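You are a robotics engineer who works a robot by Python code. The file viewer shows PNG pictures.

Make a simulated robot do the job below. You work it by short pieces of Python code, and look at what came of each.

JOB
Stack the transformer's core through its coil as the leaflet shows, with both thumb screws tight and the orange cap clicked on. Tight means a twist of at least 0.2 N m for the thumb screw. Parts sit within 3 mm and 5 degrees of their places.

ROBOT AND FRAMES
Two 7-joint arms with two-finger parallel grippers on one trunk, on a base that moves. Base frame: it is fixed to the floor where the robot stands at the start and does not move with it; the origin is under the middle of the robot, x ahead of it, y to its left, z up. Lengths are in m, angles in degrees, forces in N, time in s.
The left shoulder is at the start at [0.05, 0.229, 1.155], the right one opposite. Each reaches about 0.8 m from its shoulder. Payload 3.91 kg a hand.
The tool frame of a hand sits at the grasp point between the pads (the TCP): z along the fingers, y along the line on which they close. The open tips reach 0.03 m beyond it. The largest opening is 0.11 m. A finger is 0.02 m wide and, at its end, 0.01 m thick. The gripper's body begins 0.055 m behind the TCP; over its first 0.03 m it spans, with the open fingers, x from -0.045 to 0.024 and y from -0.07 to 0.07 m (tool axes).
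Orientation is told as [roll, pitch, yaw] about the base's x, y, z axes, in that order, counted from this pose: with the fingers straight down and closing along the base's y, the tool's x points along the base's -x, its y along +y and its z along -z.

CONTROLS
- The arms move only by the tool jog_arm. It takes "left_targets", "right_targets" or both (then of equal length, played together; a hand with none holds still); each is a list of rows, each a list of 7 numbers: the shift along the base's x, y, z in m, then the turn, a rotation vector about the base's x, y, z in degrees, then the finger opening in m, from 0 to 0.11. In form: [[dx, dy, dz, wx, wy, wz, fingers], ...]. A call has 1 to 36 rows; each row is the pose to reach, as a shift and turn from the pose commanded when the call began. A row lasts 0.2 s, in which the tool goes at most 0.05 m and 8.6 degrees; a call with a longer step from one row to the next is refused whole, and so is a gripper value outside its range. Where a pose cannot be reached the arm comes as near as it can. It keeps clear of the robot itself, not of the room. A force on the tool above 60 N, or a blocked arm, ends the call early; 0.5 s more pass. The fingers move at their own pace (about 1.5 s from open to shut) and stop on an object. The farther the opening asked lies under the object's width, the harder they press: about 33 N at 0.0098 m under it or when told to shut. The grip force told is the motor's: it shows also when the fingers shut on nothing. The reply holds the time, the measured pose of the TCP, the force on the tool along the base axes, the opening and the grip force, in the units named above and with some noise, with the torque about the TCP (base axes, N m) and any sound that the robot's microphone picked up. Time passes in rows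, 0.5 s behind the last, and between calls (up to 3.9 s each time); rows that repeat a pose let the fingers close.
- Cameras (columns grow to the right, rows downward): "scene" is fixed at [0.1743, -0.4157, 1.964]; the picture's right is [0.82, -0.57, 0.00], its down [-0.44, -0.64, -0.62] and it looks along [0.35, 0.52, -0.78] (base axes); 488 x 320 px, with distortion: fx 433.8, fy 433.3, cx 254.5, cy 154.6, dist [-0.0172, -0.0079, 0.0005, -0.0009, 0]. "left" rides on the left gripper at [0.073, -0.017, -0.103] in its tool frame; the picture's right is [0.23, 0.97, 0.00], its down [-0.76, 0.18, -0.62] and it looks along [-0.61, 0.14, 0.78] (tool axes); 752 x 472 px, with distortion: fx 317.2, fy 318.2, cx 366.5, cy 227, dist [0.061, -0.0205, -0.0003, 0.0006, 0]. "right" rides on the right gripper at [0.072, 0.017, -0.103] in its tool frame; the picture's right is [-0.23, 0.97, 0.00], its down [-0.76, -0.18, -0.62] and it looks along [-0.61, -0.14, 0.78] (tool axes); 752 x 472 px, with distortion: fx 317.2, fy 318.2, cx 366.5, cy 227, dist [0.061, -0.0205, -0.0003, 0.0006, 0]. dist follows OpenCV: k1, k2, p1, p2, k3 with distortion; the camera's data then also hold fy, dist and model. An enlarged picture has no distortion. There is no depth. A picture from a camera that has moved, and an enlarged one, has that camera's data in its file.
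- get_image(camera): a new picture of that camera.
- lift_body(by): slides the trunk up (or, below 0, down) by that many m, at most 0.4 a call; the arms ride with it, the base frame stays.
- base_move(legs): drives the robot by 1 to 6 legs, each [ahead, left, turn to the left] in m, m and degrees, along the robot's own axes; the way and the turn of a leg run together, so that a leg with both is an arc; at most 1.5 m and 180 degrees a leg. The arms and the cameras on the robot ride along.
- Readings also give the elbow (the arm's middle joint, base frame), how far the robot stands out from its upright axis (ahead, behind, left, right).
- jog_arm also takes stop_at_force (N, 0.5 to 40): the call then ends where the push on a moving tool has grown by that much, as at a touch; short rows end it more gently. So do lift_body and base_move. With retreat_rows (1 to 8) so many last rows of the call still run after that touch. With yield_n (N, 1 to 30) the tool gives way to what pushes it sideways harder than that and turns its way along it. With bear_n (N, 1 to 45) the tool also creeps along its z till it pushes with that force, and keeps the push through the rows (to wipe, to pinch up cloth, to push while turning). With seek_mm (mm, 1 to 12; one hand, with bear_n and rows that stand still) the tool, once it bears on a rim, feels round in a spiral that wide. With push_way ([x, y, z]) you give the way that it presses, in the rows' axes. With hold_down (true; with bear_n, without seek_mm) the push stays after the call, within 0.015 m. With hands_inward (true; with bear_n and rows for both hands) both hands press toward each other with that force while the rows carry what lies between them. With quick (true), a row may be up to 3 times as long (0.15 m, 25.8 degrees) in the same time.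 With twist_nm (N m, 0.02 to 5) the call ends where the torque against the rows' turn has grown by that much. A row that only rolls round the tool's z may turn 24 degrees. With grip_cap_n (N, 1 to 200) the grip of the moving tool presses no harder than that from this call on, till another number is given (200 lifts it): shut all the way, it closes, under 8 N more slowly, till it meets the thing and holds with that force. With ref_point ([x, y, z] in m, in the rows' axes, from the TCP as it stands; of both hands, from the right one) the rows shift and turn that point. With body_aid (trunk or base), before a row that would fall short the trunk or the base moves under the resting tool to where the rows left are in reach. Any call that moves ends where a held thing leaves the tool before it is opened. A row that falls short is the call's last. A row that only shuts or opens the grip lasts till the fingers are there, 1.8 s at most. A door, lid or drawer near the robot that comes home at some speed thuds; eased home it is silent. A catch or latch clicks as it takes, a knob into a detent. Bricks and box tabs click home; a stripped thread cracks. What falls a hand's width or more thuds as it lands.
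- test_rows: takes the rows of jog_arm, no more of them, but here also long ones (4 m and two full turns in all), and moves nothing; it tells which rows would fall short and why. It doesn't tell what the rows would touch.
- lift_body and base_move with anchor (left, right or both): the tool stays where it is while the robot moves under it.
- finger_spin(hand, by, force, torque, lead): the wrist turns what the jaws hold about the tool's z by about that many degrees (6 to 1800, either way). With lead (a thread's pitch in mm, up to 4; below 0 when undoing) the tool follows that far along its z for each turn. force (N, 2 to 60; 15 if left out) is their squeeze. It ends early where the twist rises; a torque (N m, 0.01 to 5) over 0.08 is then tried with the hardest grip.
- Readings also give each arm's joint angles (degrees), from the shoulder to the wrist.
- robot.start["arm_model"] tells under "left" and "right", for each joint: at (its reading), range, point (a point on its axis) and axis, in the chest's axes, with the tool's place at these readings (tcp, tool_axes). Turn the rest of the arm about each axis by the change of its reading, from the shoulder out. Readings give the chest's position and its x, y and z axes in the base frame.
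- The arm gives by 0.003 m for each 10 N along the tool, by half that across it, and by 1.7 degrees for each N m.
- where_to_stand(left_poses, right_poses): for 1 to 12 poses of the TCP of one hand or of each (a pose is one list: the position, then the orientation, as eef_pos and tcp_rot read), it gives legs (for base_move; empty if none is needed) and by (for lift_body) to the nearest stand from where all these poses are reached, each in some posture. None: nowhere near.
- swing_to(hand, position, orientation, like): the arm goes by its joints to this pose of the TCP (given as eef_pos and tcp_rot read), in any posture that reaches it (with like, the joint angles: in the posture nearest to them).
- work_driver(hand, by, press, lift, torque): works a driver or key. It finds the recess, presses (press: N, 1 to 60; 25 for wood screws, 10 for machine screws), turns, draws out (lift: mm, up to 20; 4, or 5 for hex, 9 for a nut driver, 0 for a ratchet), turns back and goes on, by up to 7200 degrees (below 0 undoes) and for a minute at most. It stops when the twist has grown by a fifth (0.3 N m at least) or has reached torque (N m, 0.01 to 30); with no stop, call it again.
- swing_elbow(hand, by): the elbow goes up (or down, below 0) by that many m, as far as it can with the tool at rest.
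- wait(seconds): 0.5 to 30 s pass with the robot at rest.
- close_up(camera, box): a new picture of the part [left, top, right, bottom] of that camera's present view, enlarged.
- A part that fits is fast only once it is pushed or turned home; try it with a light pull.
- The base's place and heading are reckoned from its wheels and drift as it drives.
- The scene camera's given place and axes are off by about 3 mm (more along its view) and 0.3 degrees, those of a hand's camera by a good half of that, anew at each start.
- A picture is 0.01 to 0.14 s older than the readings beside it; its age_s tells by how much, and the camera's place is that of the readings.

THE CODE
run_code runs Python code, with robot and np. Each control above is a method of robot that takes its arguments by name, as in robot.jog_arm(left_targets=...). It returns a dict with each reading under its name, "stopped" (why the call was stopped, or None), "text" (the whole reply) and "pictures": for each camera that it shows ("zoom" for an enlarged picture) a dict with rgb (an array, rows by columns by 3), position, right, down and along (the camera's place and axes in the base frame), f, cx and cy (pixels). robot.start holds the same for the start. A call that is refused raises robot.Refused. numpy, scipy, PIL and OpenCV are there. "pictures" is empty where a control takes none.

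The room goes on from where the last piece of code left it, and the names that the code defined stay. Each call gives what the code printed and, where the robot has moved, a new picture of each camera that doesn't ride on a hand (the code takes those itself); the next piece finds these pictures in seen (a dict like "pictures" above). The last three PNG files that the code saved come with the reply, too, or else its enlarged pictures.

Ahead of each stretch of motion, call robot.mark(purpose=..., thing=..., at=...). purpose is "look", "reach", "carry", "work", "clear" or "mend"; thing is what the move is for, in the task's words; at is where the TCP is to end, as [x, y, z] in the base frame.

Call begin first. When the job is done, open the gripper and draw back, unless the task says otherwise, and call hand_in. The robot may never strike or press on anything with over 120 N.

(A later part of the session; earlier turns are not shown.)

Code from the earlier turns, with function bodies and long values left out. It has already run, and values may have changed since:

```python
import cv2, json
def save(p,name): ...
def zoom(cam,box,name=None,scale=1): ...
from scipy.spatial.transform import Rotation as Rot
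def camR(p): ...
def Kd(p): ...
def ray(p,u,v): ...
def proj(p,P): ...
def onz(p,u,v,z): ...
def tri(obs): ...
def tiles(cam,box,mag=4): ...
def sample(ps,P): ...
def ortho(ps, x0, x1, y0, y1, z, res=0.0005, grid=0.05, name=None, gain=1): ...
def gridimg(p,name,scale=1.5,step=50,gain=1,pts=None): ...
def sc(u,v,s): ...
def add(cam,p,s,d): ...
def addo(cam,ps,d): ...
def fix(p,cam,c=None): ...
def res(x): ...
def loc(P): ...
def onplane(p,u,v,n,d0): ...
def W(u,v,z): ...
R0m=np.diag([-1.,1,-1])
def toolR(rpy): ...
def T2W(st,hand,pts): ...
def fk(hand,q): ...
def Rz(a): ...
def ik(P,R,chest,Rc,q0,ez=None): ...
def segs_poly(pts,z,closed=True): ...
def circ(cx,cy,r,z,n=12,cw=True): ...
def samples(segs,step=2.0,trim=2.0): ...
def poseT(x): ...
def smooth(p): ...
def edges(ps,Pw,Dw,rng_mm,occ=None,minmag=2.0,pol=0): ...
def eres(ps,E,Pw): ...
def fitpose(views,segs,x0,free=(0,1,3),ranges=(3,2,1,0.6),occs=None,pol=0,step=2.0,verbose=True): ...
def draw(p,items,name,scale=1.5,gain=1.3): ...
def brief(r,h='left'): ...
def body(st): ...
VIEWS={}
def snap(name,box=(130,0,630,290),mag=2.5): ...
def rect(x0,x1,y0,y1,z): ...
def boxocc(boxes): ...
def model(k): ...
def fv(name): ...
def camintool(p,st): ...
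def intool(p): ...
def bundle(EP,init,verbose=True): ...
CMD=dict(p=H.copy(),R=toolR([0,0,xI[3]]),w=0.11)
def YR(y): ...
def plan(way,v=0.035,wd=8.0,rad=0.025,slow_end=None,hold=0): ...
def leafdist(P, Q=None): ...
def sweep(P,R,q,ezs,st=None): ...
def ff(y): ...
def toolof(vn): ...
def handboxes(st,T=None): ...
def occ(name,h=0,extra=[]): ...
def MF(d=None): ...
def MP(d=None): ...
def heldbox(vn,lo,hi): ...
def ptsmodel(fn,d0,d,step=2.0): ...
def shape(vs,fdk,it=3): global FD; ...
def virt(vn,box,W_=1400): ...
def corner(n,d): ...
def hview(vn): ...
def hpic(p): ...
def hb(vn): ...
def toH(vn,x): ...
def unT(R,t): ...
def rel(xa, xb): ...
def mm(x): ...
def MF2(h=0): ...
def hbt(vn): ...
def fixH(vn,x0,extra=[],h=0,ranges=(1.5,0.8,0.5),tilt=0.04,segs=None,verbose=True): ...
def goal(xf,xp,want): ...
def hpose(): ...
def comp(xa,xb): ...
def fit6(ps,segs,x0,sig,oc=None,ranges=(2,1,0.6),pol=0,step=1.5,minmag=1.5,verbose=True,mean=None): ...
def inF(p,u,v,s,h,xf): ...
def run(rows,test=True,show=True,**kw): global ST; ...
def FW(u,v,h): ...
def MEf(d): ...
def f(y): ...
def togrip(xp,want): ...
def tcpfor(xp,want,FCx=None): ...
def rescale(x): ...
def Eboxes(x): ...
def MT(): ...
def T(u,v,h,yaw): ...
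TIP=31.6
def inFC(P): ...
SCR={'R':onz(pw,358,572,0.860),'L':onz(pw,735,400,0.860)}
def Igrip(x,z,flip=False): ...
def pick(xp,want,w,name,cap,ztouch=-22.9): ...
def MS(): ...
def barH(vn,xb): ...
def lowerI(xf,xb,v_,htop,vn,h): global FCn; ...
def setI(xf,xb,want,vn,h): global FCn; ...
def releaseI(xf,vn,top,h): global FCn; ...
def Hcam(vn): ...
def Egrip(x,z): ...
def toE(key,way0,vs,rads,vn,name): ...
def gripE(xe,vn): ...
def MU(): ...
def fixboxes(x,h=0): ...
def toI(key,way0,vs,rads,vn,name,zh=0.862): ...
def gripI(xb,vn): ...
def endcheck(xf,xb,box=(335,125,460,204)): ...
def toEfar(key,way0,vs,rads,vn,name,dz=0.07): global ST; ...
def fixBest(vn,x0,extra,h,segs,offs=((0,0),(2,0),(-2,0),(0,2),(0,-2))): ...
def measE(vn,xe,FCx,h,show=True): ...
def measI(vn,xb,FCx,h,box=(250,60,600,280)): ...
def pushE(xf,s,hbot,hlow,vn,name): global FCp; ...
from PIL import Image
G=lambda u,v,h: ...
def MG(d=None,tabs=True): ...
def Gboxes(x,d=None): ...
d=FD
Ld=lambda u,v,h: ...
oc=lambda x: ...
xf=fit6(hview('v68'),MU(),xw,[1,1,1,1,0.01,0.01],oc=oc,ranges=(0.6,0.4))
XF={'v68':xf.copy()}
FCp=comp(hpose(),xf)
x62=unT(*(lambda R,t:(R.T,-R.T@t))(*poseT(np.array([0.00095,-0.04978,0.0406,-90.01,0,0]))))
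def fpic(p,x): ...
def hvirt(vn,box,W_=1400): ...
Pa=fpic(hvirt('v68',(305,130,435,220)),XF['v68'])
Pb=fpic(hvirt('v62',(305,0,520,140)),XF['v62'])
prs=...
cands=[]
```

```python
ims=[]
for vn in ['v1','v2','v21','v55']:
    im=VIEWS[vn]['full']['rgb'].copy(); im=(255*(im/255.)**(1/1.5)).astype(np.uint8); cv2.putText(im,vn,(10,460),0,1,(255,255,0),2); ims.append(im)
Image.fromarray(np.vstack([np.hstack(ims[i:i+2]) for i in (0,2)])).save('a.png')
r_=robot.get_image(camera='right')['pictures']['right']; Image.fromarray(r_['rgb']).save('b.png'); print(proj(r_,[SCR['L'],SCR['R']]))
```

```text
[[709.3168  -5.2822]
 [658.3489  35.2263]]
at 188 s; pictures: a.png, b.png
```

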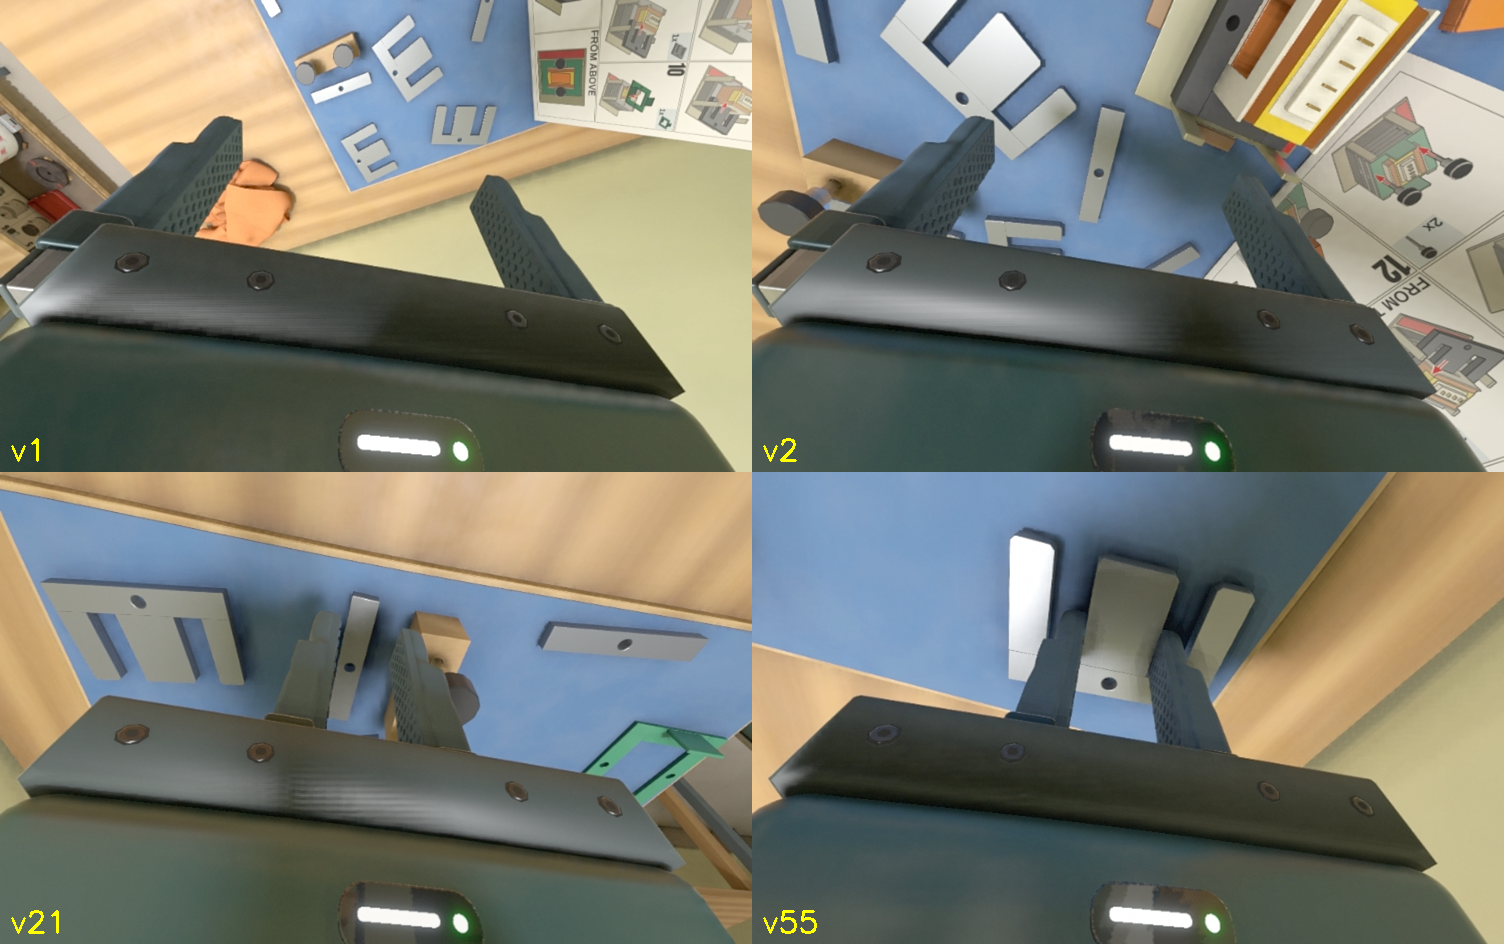

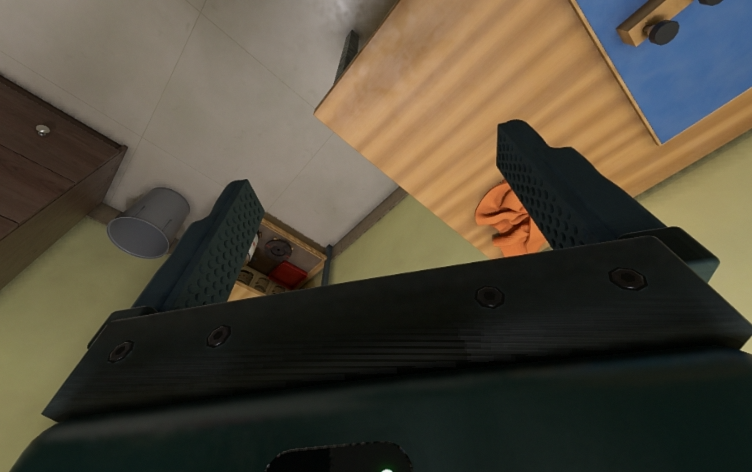

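```python
def tp(u,v,h,yaw=-72.8):
    d=FW(u,v,h)-CMD['p']; rv=np.degrees(Rot.from_matrix(YR(yaw)@CMD['R'].T).as_rotvec())
    return robot.test_rows(left_targets=[[*map(float,d),*map(float,rv),0.08]])['text']
for q in [(0,-32,135),(0,-32,145),(0,-32,120),(0,32,160),(0,0,110),(178,-175,70),(178,-232,120),(10,-32,140)]: print(q,tp(*q))
print(robot.start['arm_model']['left'])
```

```text
(0, -32, 135) every row is in reach
(0, -32, 145) every row is in reach
(0, -32, 120) every row is in reach
(0, 32, 160) every row is in reach
(0, 0, 110) every row is in reach
(178, -175, 70) every row is in reach
(178, -232, 120) every row is in reach
(10, -32, 140) every row is in reach
{'at': [-7.46, 120.37, 14.12, 103.0, 120.47, -88.14, 18.36], 'range': [[-66.0, 170.0], [-23.0, 147.0], [-147.0, 147.0], [2.0, 144.0], [-164.0, 164.0], [-115.0, 115.0], [-172.0, 172.0]], 'point': [[0.05, 0.1646, 0.0], [0.05, 0.229, 0.0], [0.0561, 0.3092, 0.0466], [0.0901, 0.494, 0.157], [0.1869, 0.4801, 0.1641], [0.3805, 0.416, 0.1575], [0.3805, 0.416, 0.1025]], 'axis': [[0.0, -1.0, 0.0], [0.9915, 0.0, -0.1299], [-0.0656, -0.8628, -0.5013], [0.1332, 0.4903, -0.8613], [-0.9488, 0.3142, 0.0321], [-0.3143, -0.9493, -0.0002], [-0.0003, -0.0001, 1.0]], 'slides': [False, False, False, False, False, False, False], 'tcp': [0.3806, 0.416, -0.0325], 'tool_axes': [[-1.0, -0.0007, -0.0003], [-0.0007, 1.0, 0.0001], [0.0003, 0.0001, -1.0]]}
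at 188 s; pictures: scene
```

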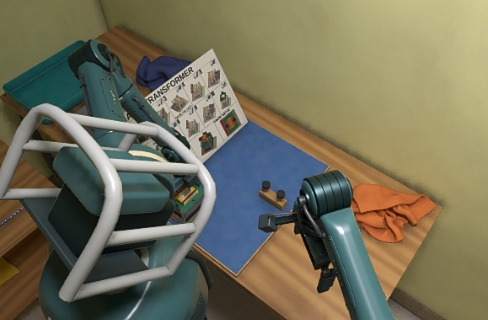

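```python
robot.mark(purpose='clear',thing='let go of the green frame',at=list(CMD['p']+[0,0,0.033]))
r=run([[0,0,0,0,0,0,0.11]]); 
Ra=CMD['R']; yS=np.degrees(np.arctan2(*(CMD['R']@R0m)[[1,0],0])); print(yS)
pS=SCR['L']+[0,0,(TIP+5)/1000]
robot.mark(purpose='reach',thing='first thumb screw',at=list(SCR['L']+[0,0,(TIP-7)/1000]))
way=[(CMD['p']+[0,0,0.036],Ra,0.11),(pS+Ld(-15,15,16),Ra,0.05),(pS,Ra,0.05)]
rows=plan(way,v=[0.012,0.035,0.012],rad=[0.008,0.012])
r=run(rows)
snap('v69',(230,40,500,260))
Za=hpic(zoom('left',[280,70,450,230])); gridimg(Za,'a.png',1.5,gain=1.8)
Image.fromarray(VIEWS['v69']['full']['rgb']).save('b.png')
```

```text
t 188.8 stop None pos [0.4163, 0.3036, 0.8826] loc [  5.8  -1.6 882.6] rot [-0.1, -0.2, -72.4] F [0.5, -0.3, -0.2] T [-0.01, -0.02, 0.01] w 0.1097 g 0.0
   q [27.8, 107.0, -87.3, 130.6, 56.3, -37.4, -13.3] elbow [ -48.  163. 1316.] chest [0.132, -0.0545, 1.2532]
   rows 1 meas-cmd [ 0.3 -1.   0. ]
-73.09046999999998
t 191.9 stop None pos [0.6413, 0.189, 0.8965] loc [ 186.2 -178.3  896.5] rot [0.0, -0.3, -72.5] F [-0.1, -0.9, 0.6] T [0.04, -0.01, 0.0] w 0.0512 g 0.0
   q [42.7, 68.7, -62.3, 99.0, 71.5, -75.6, -25.8] elbow [  42.   73. 1168.] chest [0.1334, -0.0543, 1.2545]
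   rows 13 meas-cmd [ 1.9 -0.5 -0.1]
at 192 s; pictures: scene, a.png, b.png
```

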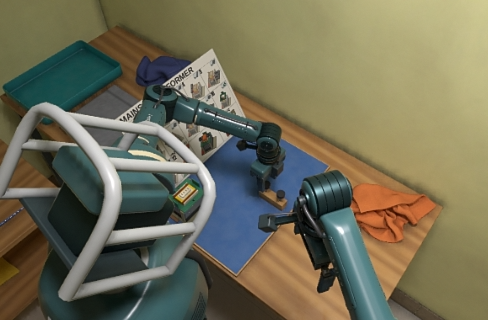

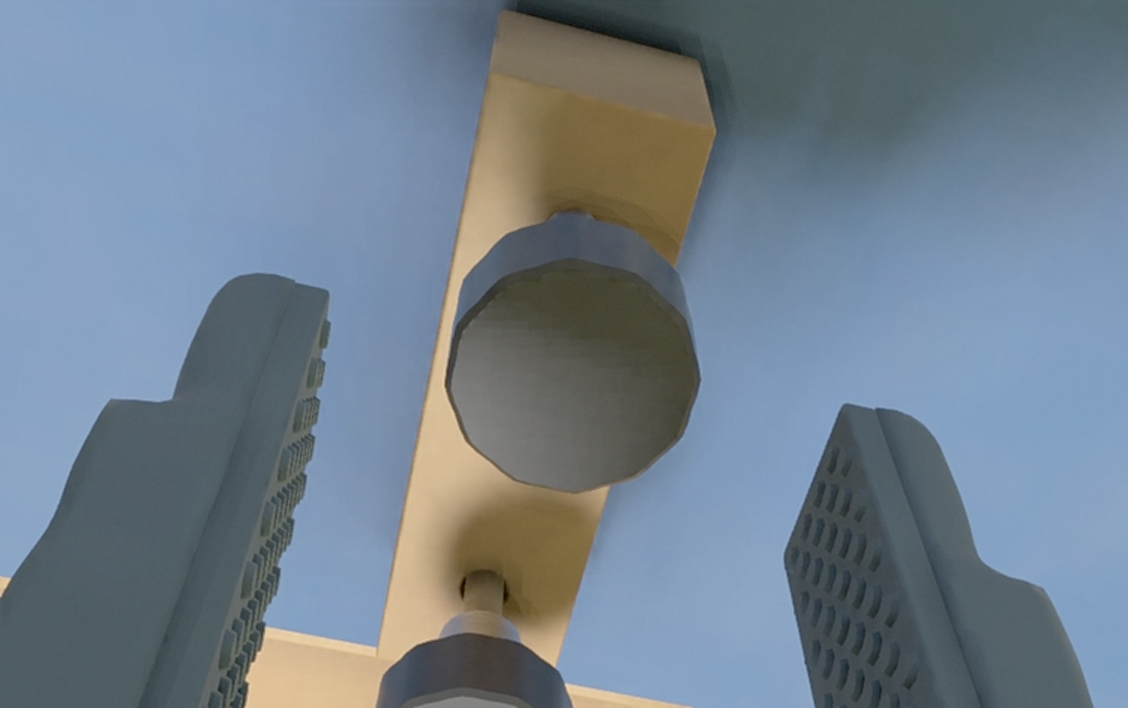

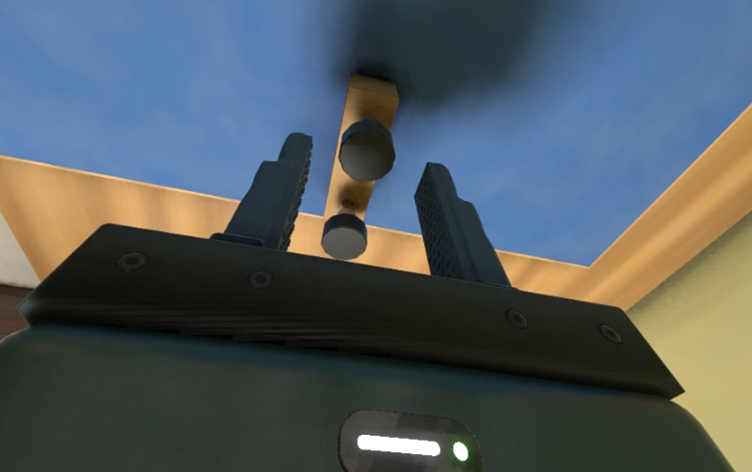

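```python
V1=[(574,493),(635,478),(683,438),(701,381),(688,322),(640,275),(569,259),(505,275),(460,322),(445,383),(465,442),(514,480)]
for z in (-34,-36.6,-39):
    P=np.array([onz(Za,*sc(*v,1.5),z/1000) for v in V1])*1000; c=P.mean(0); print(z,np.round(c,2),np.round(np.linalg.norm(P-c,axis=1),1),np.round(np.degrees(np.arctan2(*(P-c)[:,[1,0]].T))%30))
# block corners
for nm,v in dict(tl=(490,71),tr=(716,129),bl=(501,11),br=(700,59)).items():
    print(nm,np.round(onz(Za,*sc(*v,1.5),(-76.6 if nm[0]=='t' else -106.7)/1000)*1000,1))
Zb=hpic(zoom('left',[305,180,385,265])); gridimg(Zb,'a.png',1.5,gain=1.8)
S=zoom('scene',[245,165,298,214],'b.png',1.5)
zoom('scene',[150,170,215,230],'c.png',1.5)
```

```text
-34 [ -3.78  -0.6  -34.  ] [13.3 13.3 13.5 13.3 13.4 13.4 13.2 13.4 13.3 13.4 13.6 13.3] [14. 14. 14. 14. 13. 13. 15. 14. 13. 14. 14. 14.]
-36.6 [ -2.54  -0.31 -36.6 ] [13.5 13.5 13.7 13.6 13.7 13.6 13.5 13.7 13.5 13.6 13.8 13.6] [14. 14. 14. 14. 13. 13. 15. 14. 13. 14. 14. 14.]
-39 [ -1.39  -0.04 -39.  ] [13.8 13.7 13.9 13.8 13.9 13.8 13.7 13.9 13.8 13.9 14.1 13.8] [14. 14. 14. 14. 13. 13. 15. 14. 13. 14. 14. 14.]
tl [-20.5 -14.7 -76.6]
tr [-20.2  13.5 -76.6]
bl [ -20.2  -14.5 -106.7]
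br [ -20.5   13.6 -106.7]
at 192 s; pictures: a.png, b.png, c.png
```

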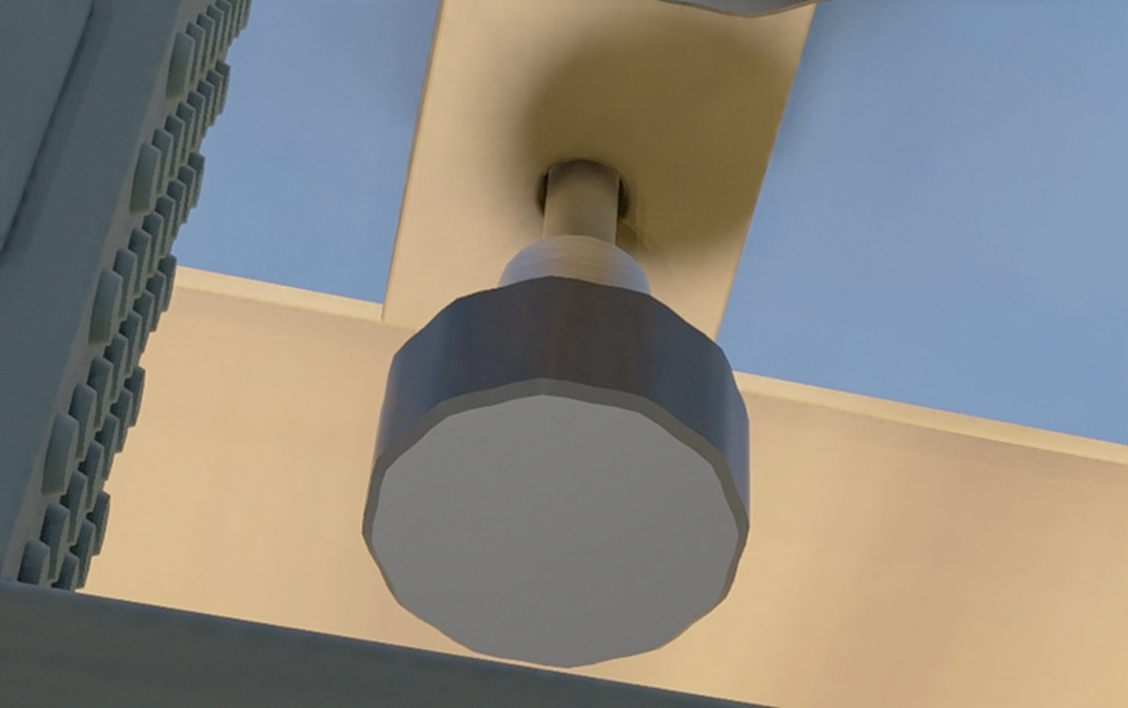

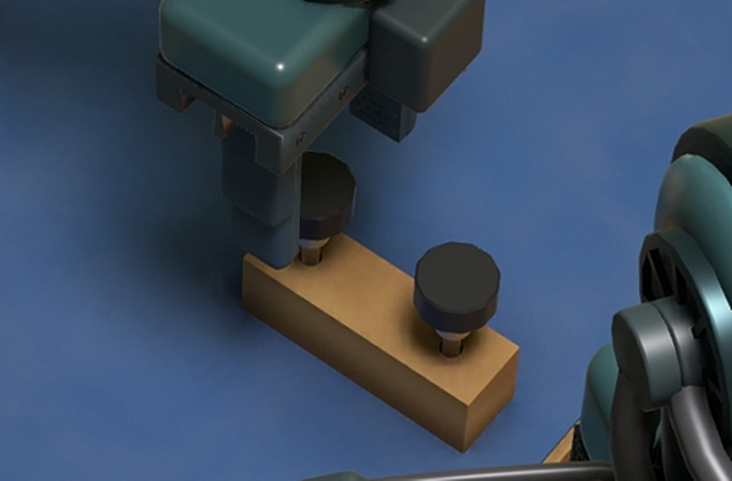

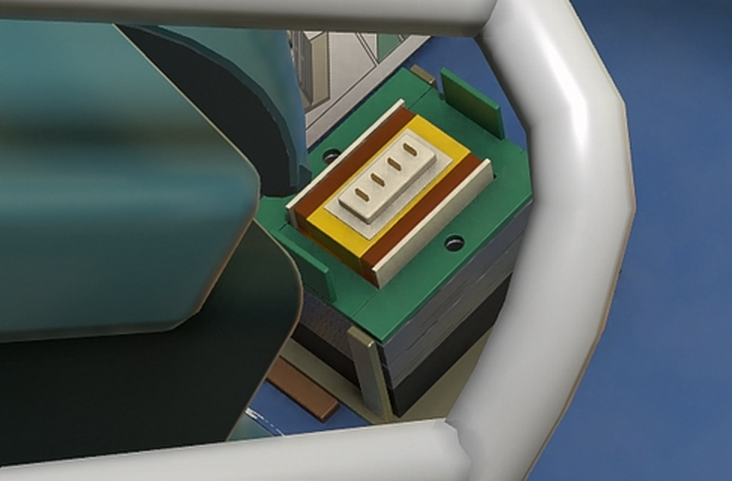

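```python
V2=[(542,379),(637,395),(714,448),(749,527),(727,597),(661,649),(566,667),(469,651),(398,602),(362,527),(378,457),(445,398)]
for z in (-35,-36.6):
    P=np.array([onz(Zb,*sc(*v,1.5),z/1000) for v in V2])*1000; c=P.mean(0); print(z,np.round(c,2),np.round(np.linalg.norm(P-c,axis=1),1))
print('hole',[np.round(onz(Zb,*sc(*v,1.5),-0.0766)*1000,1) for v in [(536,187),(629,199),(583,159)]])
cx_=c[0]
# heights on the near side (x = cx - r)
for nm,v,r_ in [('head bottom near vertex',(555,276),13.0),('head top near vertex',(542,379),13.0),('collar bottom near',(578,236),6.0)]:
    o,w=ray(Zb,*sc(*v,1.5)); t=((cx_-r_)/1000-o[0])/w[0]; print(nm,np.round((o+w*t)*1000,1))
for nm,vs in [('shank',[(546,200),(618,212)]),('collar',[(501,280),(651,291)])]:
    out=[]
    for v in vs:
        o,w=ray(Zb,*sc(*v,1.5)); t=(cx_/1000-o[0])/w[0]; out.append((o+w*t)*1000)
    print(nm,np.round(out,1),np.linalg.norm(out[0]-out[1]))
print('block far corners',[np.round(onz(Zb,*sc(*v,1.5),-0.0766)*1000,1) for v in [(383,320)]])
```

```text
-35 [ 52.36  -1.15 -35.  ] [13.2 13.3 13.3 13.5 13.6 13.6 13.4 13.6 13.4 13.3 13.3 13.4]
-36.6 [ 53.77  -0.97 -36.6 ] [13.3 13.4 13.4 13.7 13.8 13.8 13.6 13.7 13.5 13.5 13.5 13.5]
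hole [array([ 53. ,  -4.9, -76.6]), array([ 52.4,   2.7, -76.6]), array([ 49.4,  -1.7, -76.6])]
head bottom near vertex [ 40.8  -4.  -48.3]
head top near vertex [ 40.8  -4.2 -36.5]
collar bottom near [ 47.8  -1.8 -63.5]
shank [[ 53.8  -3.9 -76.2]
 [ 53.8   2.1 -76.5]] 5.991721981162504
collar [[ 53.8  -6.8 -64.3]
 [ 53.8   5.1 -66.5]] 12.095895909473642
block far corners [array([ 69.3, -15.1, -76.6])]
at 192 s; pictures: none, as the robot has not moved
```

```python
SD=dict(R=13.46,hh=12.3,col=28.2,cr=6.0,sr=3.0,L=70.0)
def gon(r,z,a0=15): return segs_poly([(r*np.cos(np.radians(a0-30*i)),r*np.sin(np.radians(a0-30*i))) for i in range(12)],z)
MH=gon(13.46,-0.45)
xs=np.array([-0.0027,-0.00035,-0.0358,-1,0,0])
xs=fit6(hview('v69'),MH,xs,[2,2,0.5,3,0.01,0.01],ranges=(0.6,0.4)); print(mm(xs))
Rh=CMD['R']@R0m
p=CMD['p']+Rh@np.array([xs[0],xs[1],xs[2]+0.0226]); R=Rz(-1.0)@CMD['R']
p1=p.copy(); p1[2]=CMD['p'][2]-0.004
r=run(plan([(p1,R,0.042),(p,R,0.036)],v=[0.004,0.005],rad=0.001),stop_at_force=4); assert r and not r['stopped']
snap('v70',(270,60,470,260))
x1=fit6(hview('v70'),MH,np.array([0,0,-0.0226,0,0,0]),[3,3,0.7,3,0.01,0.01],oc=lambda x:boxocc(hb('v70')),ranges=(1.5,0.8,0.4)); print(mm(x1))
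Za=hpic(zoom('left',[280,70,450,230])); draw(Za,[(MH,x1,(255,0,255))],'a.png',1.5,gain=1.8)
```

```text
fit n 24 med 0.13 inl 0.62
[ -2.94  -0.28 -35.73  -1.     0.    -0.  ]
t 193.2 stop None pos [0.6399, 0.1919, 0.883] loc [ 185.7 -175.1  883. ] rot [0.0, -0.2, -73.2] F [-1.0, 0.2, -0.5] T [-0.03, -0.02, -0.03] w 0.0357 g 0.1
   q [41.4, 68.3, -62.8, 97.8, 70.8, -73.8, -27.1] elbow [  42.   71. 1165.] chest [0.1335, -0.0544, 1.2545]
   rows 5 meas-cmd [ 1.7 -0.3 -0.5]
  fit n 24 med 0.09 inl 0.71
[  0.16  -0.18 -22.43  -0.02   0.    -0.  ]
at 193 s; pictures: scene, a.png
```

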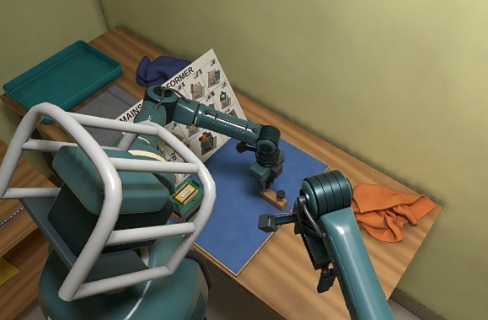

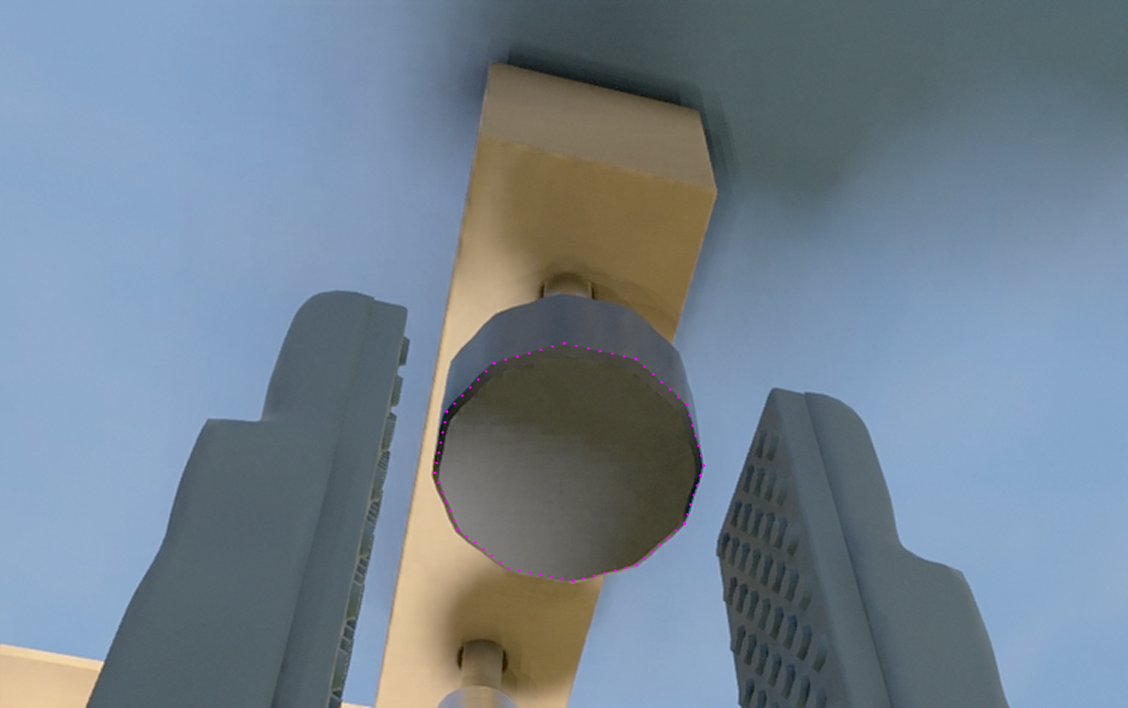

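```python
robot.mark(purpose='reach',thing='grip the first thumb screw',at=list(CMD['p']))
r=run([[0,0,0,0,0,0,0.012]],grip_cap_n=25)
robot.mark(purpose='carry',thing='first thumb screw to the left hole',at=list(FW(0,32,90)))
r=run(plan([(CMD['p']+[0,0,0.045],CMD['R'],0.012)],v=0.009))
snap('v71',(270,30,470,230))
Za=hpic(zoom('left',[300,70,430,210])); gridimg(Za,'a.png',1.6,gain=1.8)
S=zoom('scene',[245,160,290,205],'b.png',1.5)
Rr=zoom('right',[620,0,752,90],'c.png',1.5)
```

```text
t 194.2 stop None pos [0.6398, 0.1919, 0.8829] loc [ 185.6 -175.1  882.9] rot [0.0, -0.2, -73.2] F [0.0, -0.3, -0.3] T [0.0, 0.01, 0.01] w 0.0252 g 23.1
   q [41.4, 68.3, -62.8, 97.8, 70.8, -73.8, -27.1] elbow [  42.   71. 1165.] chest [0.1335, -0.0544, 1.2545]
   rows 1 meas-cmd [ 1.6 -0.3 -0.6]
t 195.7 stop None pos [0.6396, 0.1918, 0.9282] loc [ 185.4 -175.1  928.2] rot [0.0, -0.2, -73.2] F [-0.1, -0.3, -0.5] T [0.02, 0.01, 0.0] w 0.0252 g 23.0
   q [44.4, 71.2, -60.2, 102.4, 73.8, -79.2, -26.3] elbow [  42.   83. 1180.] chest [0.1335, -0.0544, 1.2545]
   rows 6 meas-cmd [ 1.4 -0.4 -0.3]
at 196 s; pictures: scene, a.png, b.png, c.png
```

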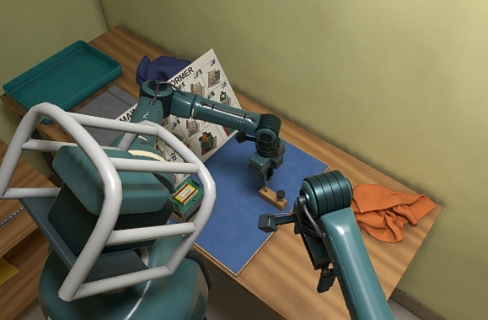

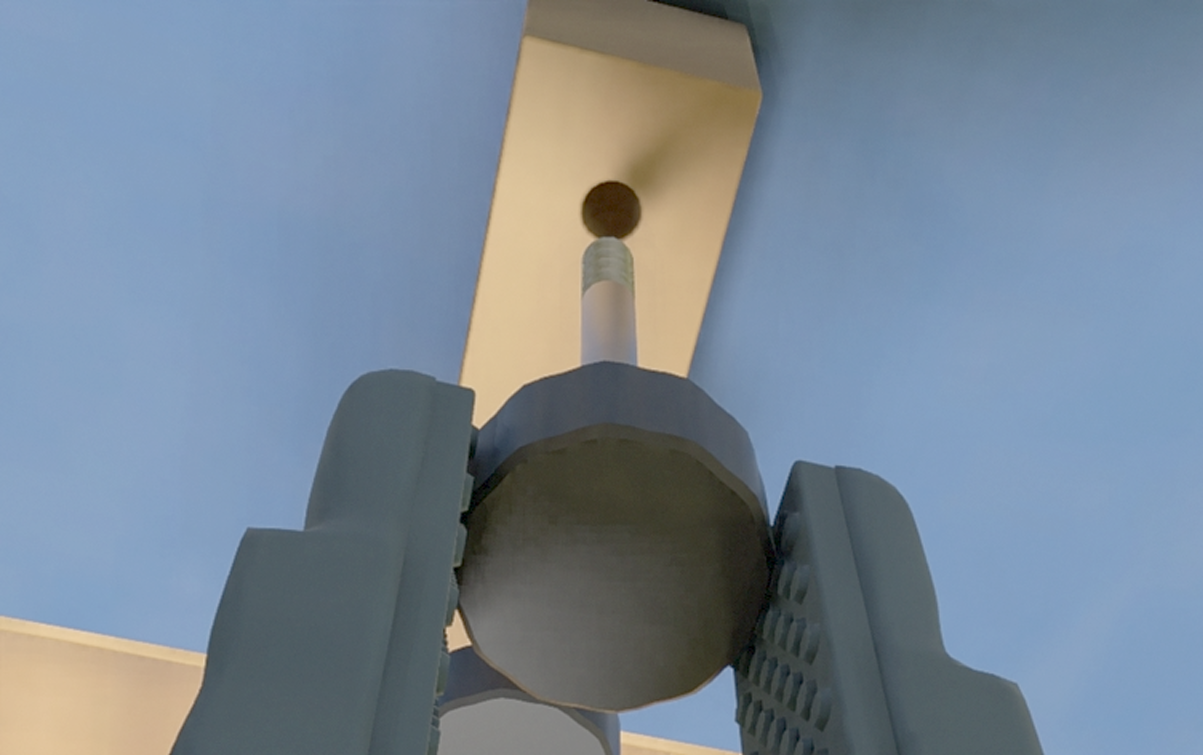

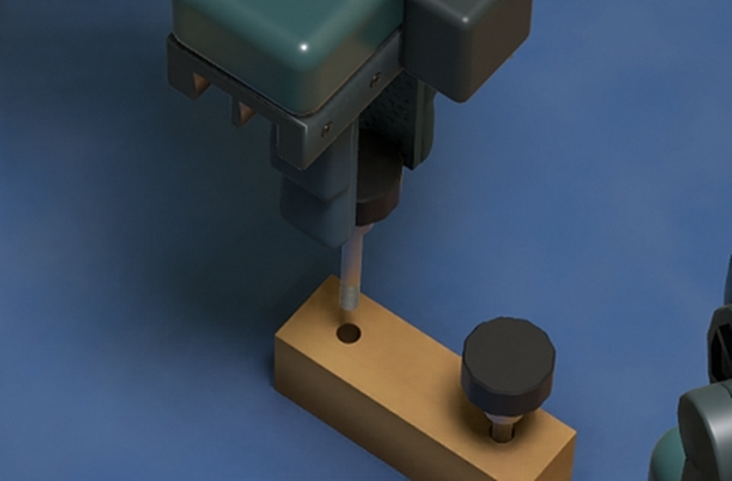

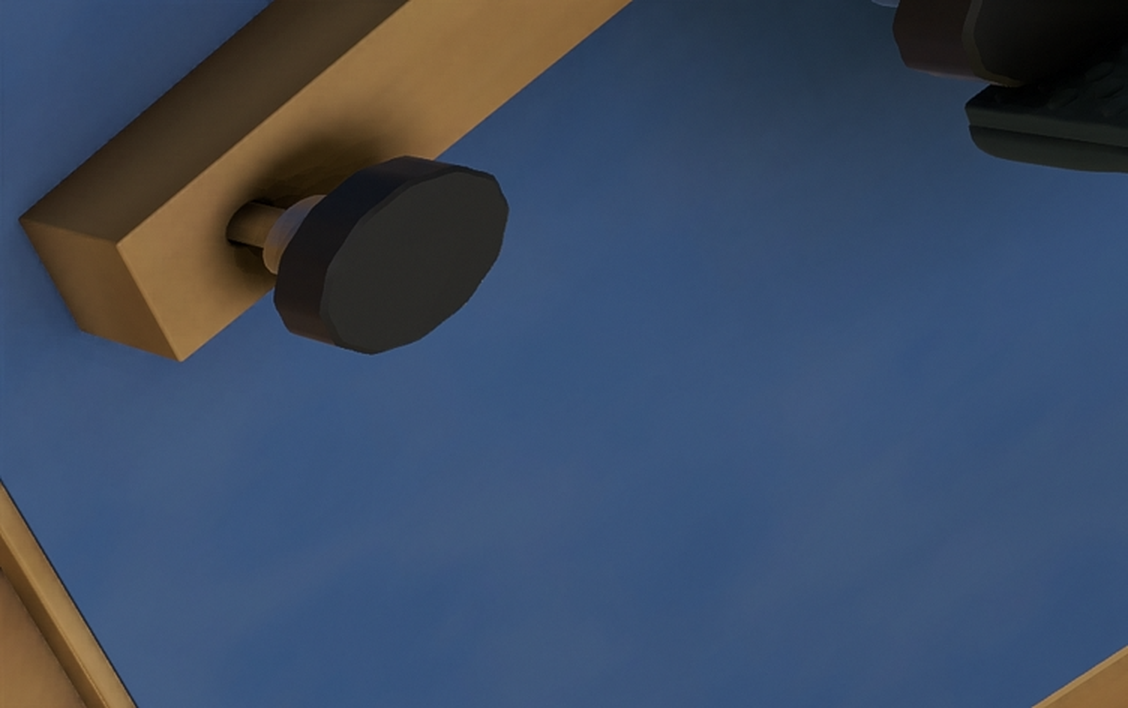

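```python
Zt=hpic(zoom('left',[345,95,387,142])); gridimg(Zt,'a.png',1.3,gain=1.5)
S=zoom('scene',[256,176,276,196]); gridimg(S,'b.png',2,gain=1.6)
x1=fit6(hview('v71'),MH,np.array([0,0,-0.0226,0,0,0]),[3,3,0.7,3,0.01,0.01],oc=lambda x:boxocc(hb('v71')),ranges=(1.0,0.6,0.4)); print(mm(x1))
print(Zt['f'],S['f'])
```

```text
fit n 20 med 0.17 inl 0.60
[  0.22   0.25 -22.44   0.11   0.    -0.  ]
3257.5 6595.1
at 196 s; pictures: a.png, b.png
```

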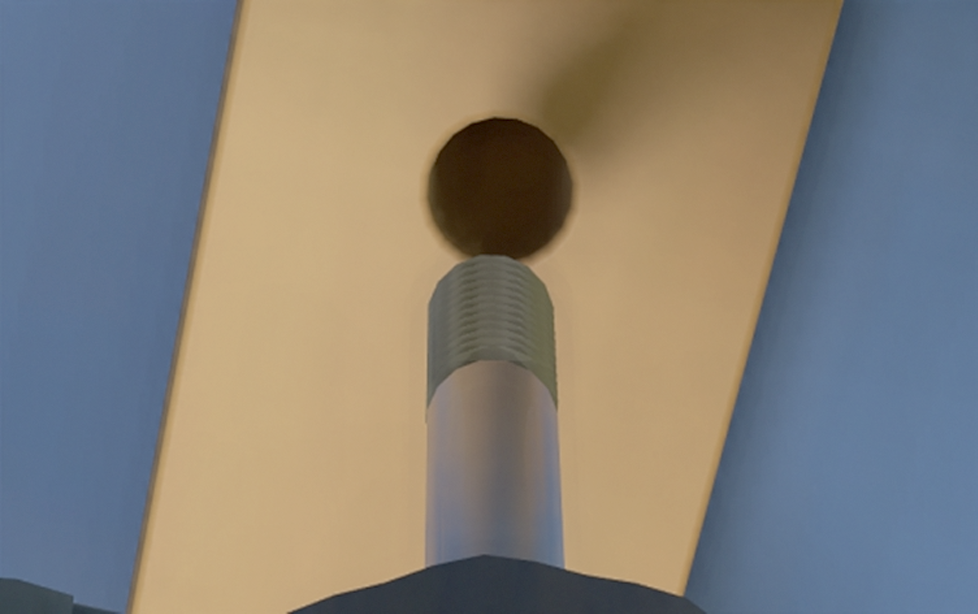

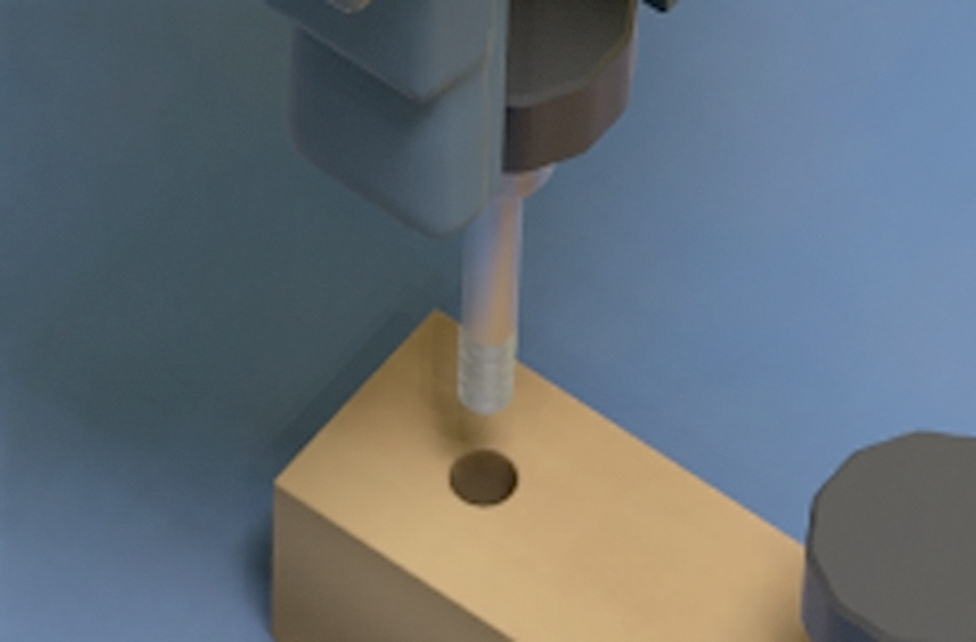

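```python
Hs=onz(S,*sc(484,478,2),0.820); print(Hs)
for dz in (10,12,14,16,18): print(dz,np.round((proj(S,Hs+[0,0,dz/1000])[0]+.5)*2-.5,1))
Hh=onz(Zt,*sc(500.5,188.5,1.3),-0.1080); print('hole in hand',np.round(Hh*1000,2), 'dia',np.linalg.norm(onz(Zt,*sc(428,186,1.3),-0.108)-onz(Zt,*sc(573,191,1.3),-0.108))*1000)
def cylpts(x,y,z,r): a=np.linspace(0,2*np.pi,40); return np.stack([x+r*np.cos(a),y+r*np.sin(a),z+0*a],1)/1000
for nm,v,r_ in [('tip edge',(491,255),2.5),('tip edge',(491,255),3.0),('thread start',(491,360),3.0)]:
    o,w=ray(Zt,*sc(*v,1.3)); t=((0.2-r_*0.973)/1000-o[0])/w[0]; print(nm,r_,np.round((o+w*t)*1000,2))
for vs in [[(428,305),(553,305)],[(426,550),(564,550)]]:
    out=[]
    for v in vs:
        o,w=ray(Zt,*sc(*v,1.3)); t=(0.2/1000-o[0])/w[0]; out.append((o+w*t)*1000)
    print(np.round(out,2),np.round(np.mean(out,0),2))
g=Zt['rgb'].astype(float).mean(2); col=g[int(262/1.3):int(360/1.3),int(495/1.3):int(512/1.3)].mean(1); col-=np.convolve(col,np.ones(7)/7,'same'); c_=col[4:-4]
F=np.abs(np.fft.rfft(c_*np.hanning(len(c_)),1024)); k=np.argmax(F[60:])+60; print('period px',1024/k, 'mm per px',1/np.linalg.norm(proj(Zt,[[-0.0028,0,-0.086]])-proj(Zt,[[-0.0028,0,-0.087]])))
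```

```text
[0.6371 0.1961 0.82  ]
10 [486. 424.]
12 [486.4 413.1]
14 [486.8 402.2]
16 [487.2 391.3]
18 [487.6 380.4]
hole in hand [  -0.95    0.01 -108.  ] dia 7.146176632861396
tip edge 2.5 [ -2.23  -0.75 -94.53]
tip edge 3.0 [ -2.72  -0.86 -93.09]
thread start 3.0 [ -2.72  -0.85 -79.92]
[[  0.2   -3.19 -93.05]
 [  0.2    2.83 -96.87]] [  0.2   -0.18 -94.96]
[[  0.2   -2.91 -64.91]
 [  0.2    3.01 -68.12]] [  0.2    0.05 -66.51]
period px 6.3602484472049685 mm per px 0.16325650821539947
at 196 s; pictures: none, as the robot has not moved
```

```python
xt=np.array([-0.0002,-0.00015,-0.0924,90,0,0])
pT,yT=tcpfor(xt,(0,32,39.5,0),FCp); print(inFC(pT),yT)
way=[(FW(70,-25,162),yT,0.012),(pT+Ld(4,-3,26),yT,0.012),(pT,yT,0.012)]
robot.mark(purpose='carry',thing='first thumb screw to the left hole',at=list(pT-[0,0,0.04]))
r=run(plan(way,v=[0.035,0.025,0.009],rad=[0.03,0.01]))
snap('v72',(190,0,570,280))
x0=rel(hpose(),FCp); x0[4:]=0
def Sboxes(x,y,ztop): 
    T=(np.eye(3),np.array([x,y,ztop])/1000); return [(T,(-13.8,-13.8,-12.8),(13.8,13.8,0.3)),(T,(-6.3,-6.3,-28.5),(6.3,6.3,-12)),(T,(-3.4,-3.4,-70.5),(3.4,3.4,-28))]
def MA(): # the fixture with the frame on it
    g=[((a[0],a[1],a[2]+35.4),(b[0],b[1],b[2]+35.4)) for a,b in MG(tabs=False)]
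    return MU()+g
def Aboxes(x): return fixboxes(x,35.4)+Gboxes(comp(x,np.array([0,0,0.0354,0,0,0])))
def fitA(vn,x0,extra):
    xf=fixBest(vn,x0,extra+Gboxes(comp(x0,np.array([0,0,0.0354,0,0,0]))),35.2,MA(),offs=((0,0),(1.5,0),(-1.5,0),(0,1.5),(0,-1.5)))
    return xf
xf=fitA('v72',x0,Sboxes(0.2,0.2,-22.4)); print('tip in fixture',mm(rel(xf,xt)))
Za=hpic(zoom('left',[240,50,500,250])); draw(Za,[(MA(),xf,(0,255,255)),(circ(0,0,3,0.4),xt,(255,0,255))],'a.png',1.9,gain=1.6)
```

```text
[ -0.2  32.4 133.2] -73.25335224467429
t 198.6 stop None pos [0.4085, 0.3336, 0.9465] loc [  7.4  29.4 946.5] rot [-0.2, 0.2, -72.8] F [-0.4, 0.5, -0.5] T [0.01, 0.0, -0.04] w 0.0252 g 23.1
   q [35.6, 122.1, -88.4, 135.1, 74.1, -38.8, -33.6] elbow [-109.  173. 1372.] chest [0.1329, -0.0527, 1.2532]
   rows 13 meas-cmd [ 1.5 -0.8 -0.3]
  best inliers 149
tip in fixture [ 0.61 34.   41.08 -0.14 -0.   -0.  ]
at 199 s; pictures: scene, a.png
```

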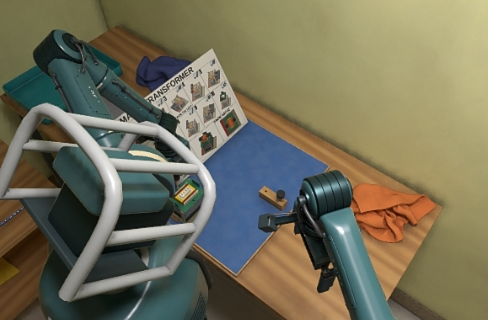

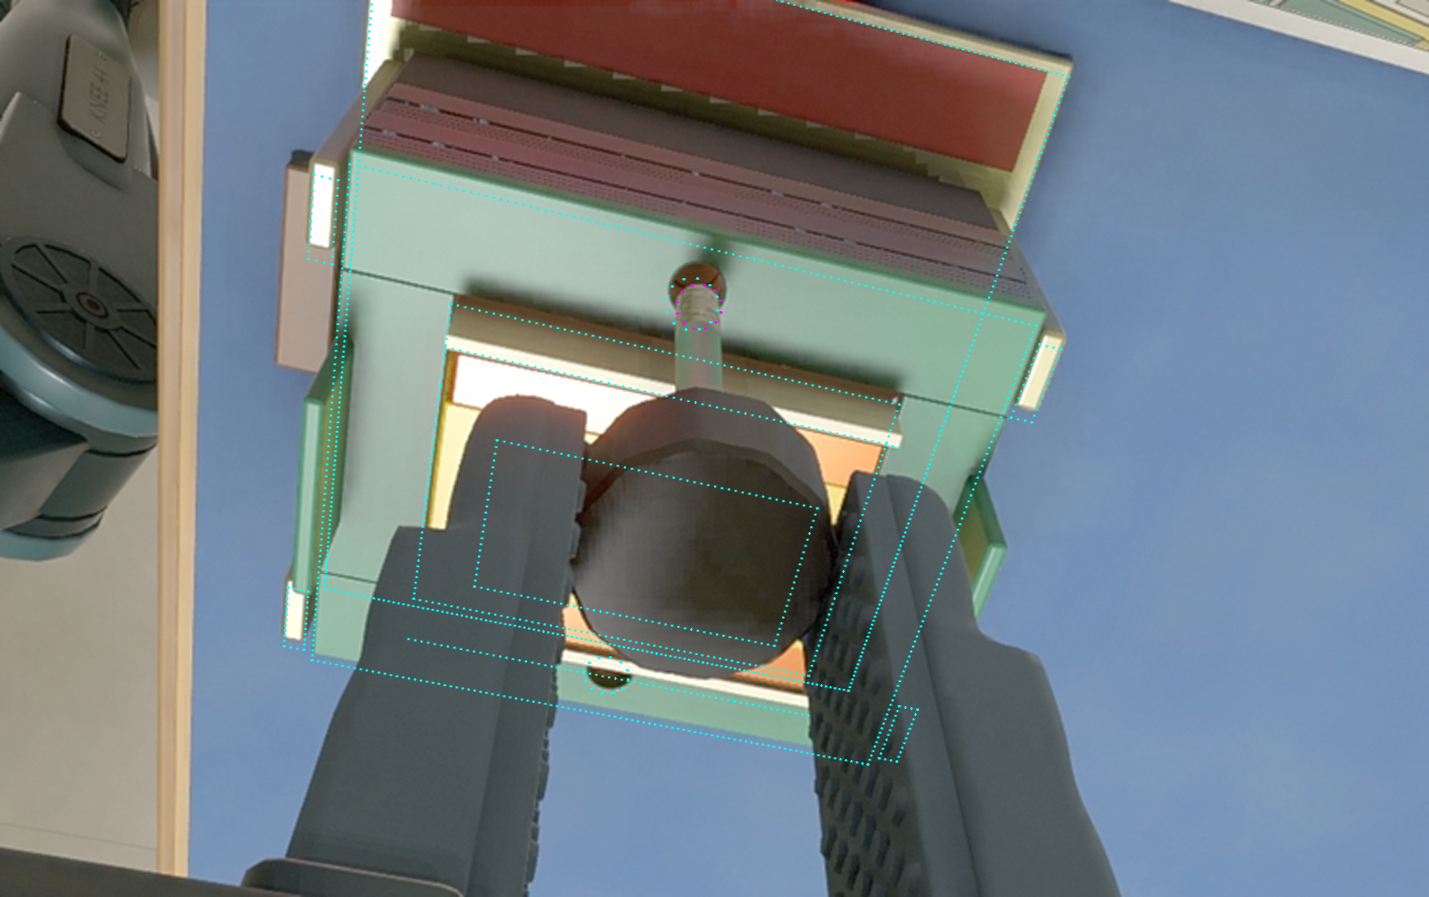

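```python
def lift(segs,h): return [((a[0],a[1],a[2]+h),(b[0],b[1],b[2]+h)) for a,b in segs]
MA2=lift(rect(-48,48,-40,40,0)+circ(0,32,3.6,0)+circ(0,-32,3.6,0),35.4)+MP()+rect(-d['bu'],d['bu'],-d['bv'],d['bv'],d['bh'])
def fitA(vn,x0,extra,offs=[(a,b) for a in (-3,-1.5,0,1.5,3) for b in (-1,1)],segs=None,sz=2):
    segs=segs or MA2; ps=hview(vn); P,D=samples(segs,1.5); res=[]
    for dx,dy in offs:
        xs_=np.array(x0,float); xs_[:2]+=np.array([dx,dy])/1000
        oc=lambda x:boxocc(hb(vn)+fixboxes(x,35.2)+Gboxes(comp(x,np.array([0,0,0.0354,0,0,0])))+extra)
        x=fit6(ps,segs,xs_,[5,5,sz,2,0.04,0.04],oc=oc,ranges=(1.5,0.8,0.5),verbose=False)
        R,t=poseT(x); E=edges(ps,P@R.T+t,D@R.T,0.5,oc(x),minmag=1.5); res.append(((np.abs(eres(ps,E,P@R.T+t))<0.2).sum() if len(E) else 0,x))
    res.sort(key=lambda a:-a[0]); print('  ',[(int(n),mm(x)[:4].tolist()) for n,x in res[:4]]); return res[0][1]
xf=fitA('v72',x0,Sboxes(0.2,0.2,-22.4)); print('tip in fixture',mm(rel(xf,xt)))
draw(Za,[(MA2,xf,(0,255,255)),(circ(0,0,3,0.4),xt,(255,0,255))],'a.png',1.9,gain=1.3)
Zt=hpic(zoom('left',[345,95,387,142])); draw(Zt,[(MA2,xf,(0,255,255)),(circ(0,0,3,0.4),xt,(255,0,255))],'b.png',1.3,gain=1.3)
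```

```text
[(176, [32.34, -0.69, -133.66, 90.12]), (176, [32.34, -0.69, -133.66, 90.12]), (175, [32.0, -0.62, -133.1, 90.36]), (175, [32.01, -0.61, -133.12, 90.36])]
tip in fixture [ 0.61 32.52 41.27 -0.12  0.02 -0.  ]
at 199 s; pictures: a.png, b.png
```

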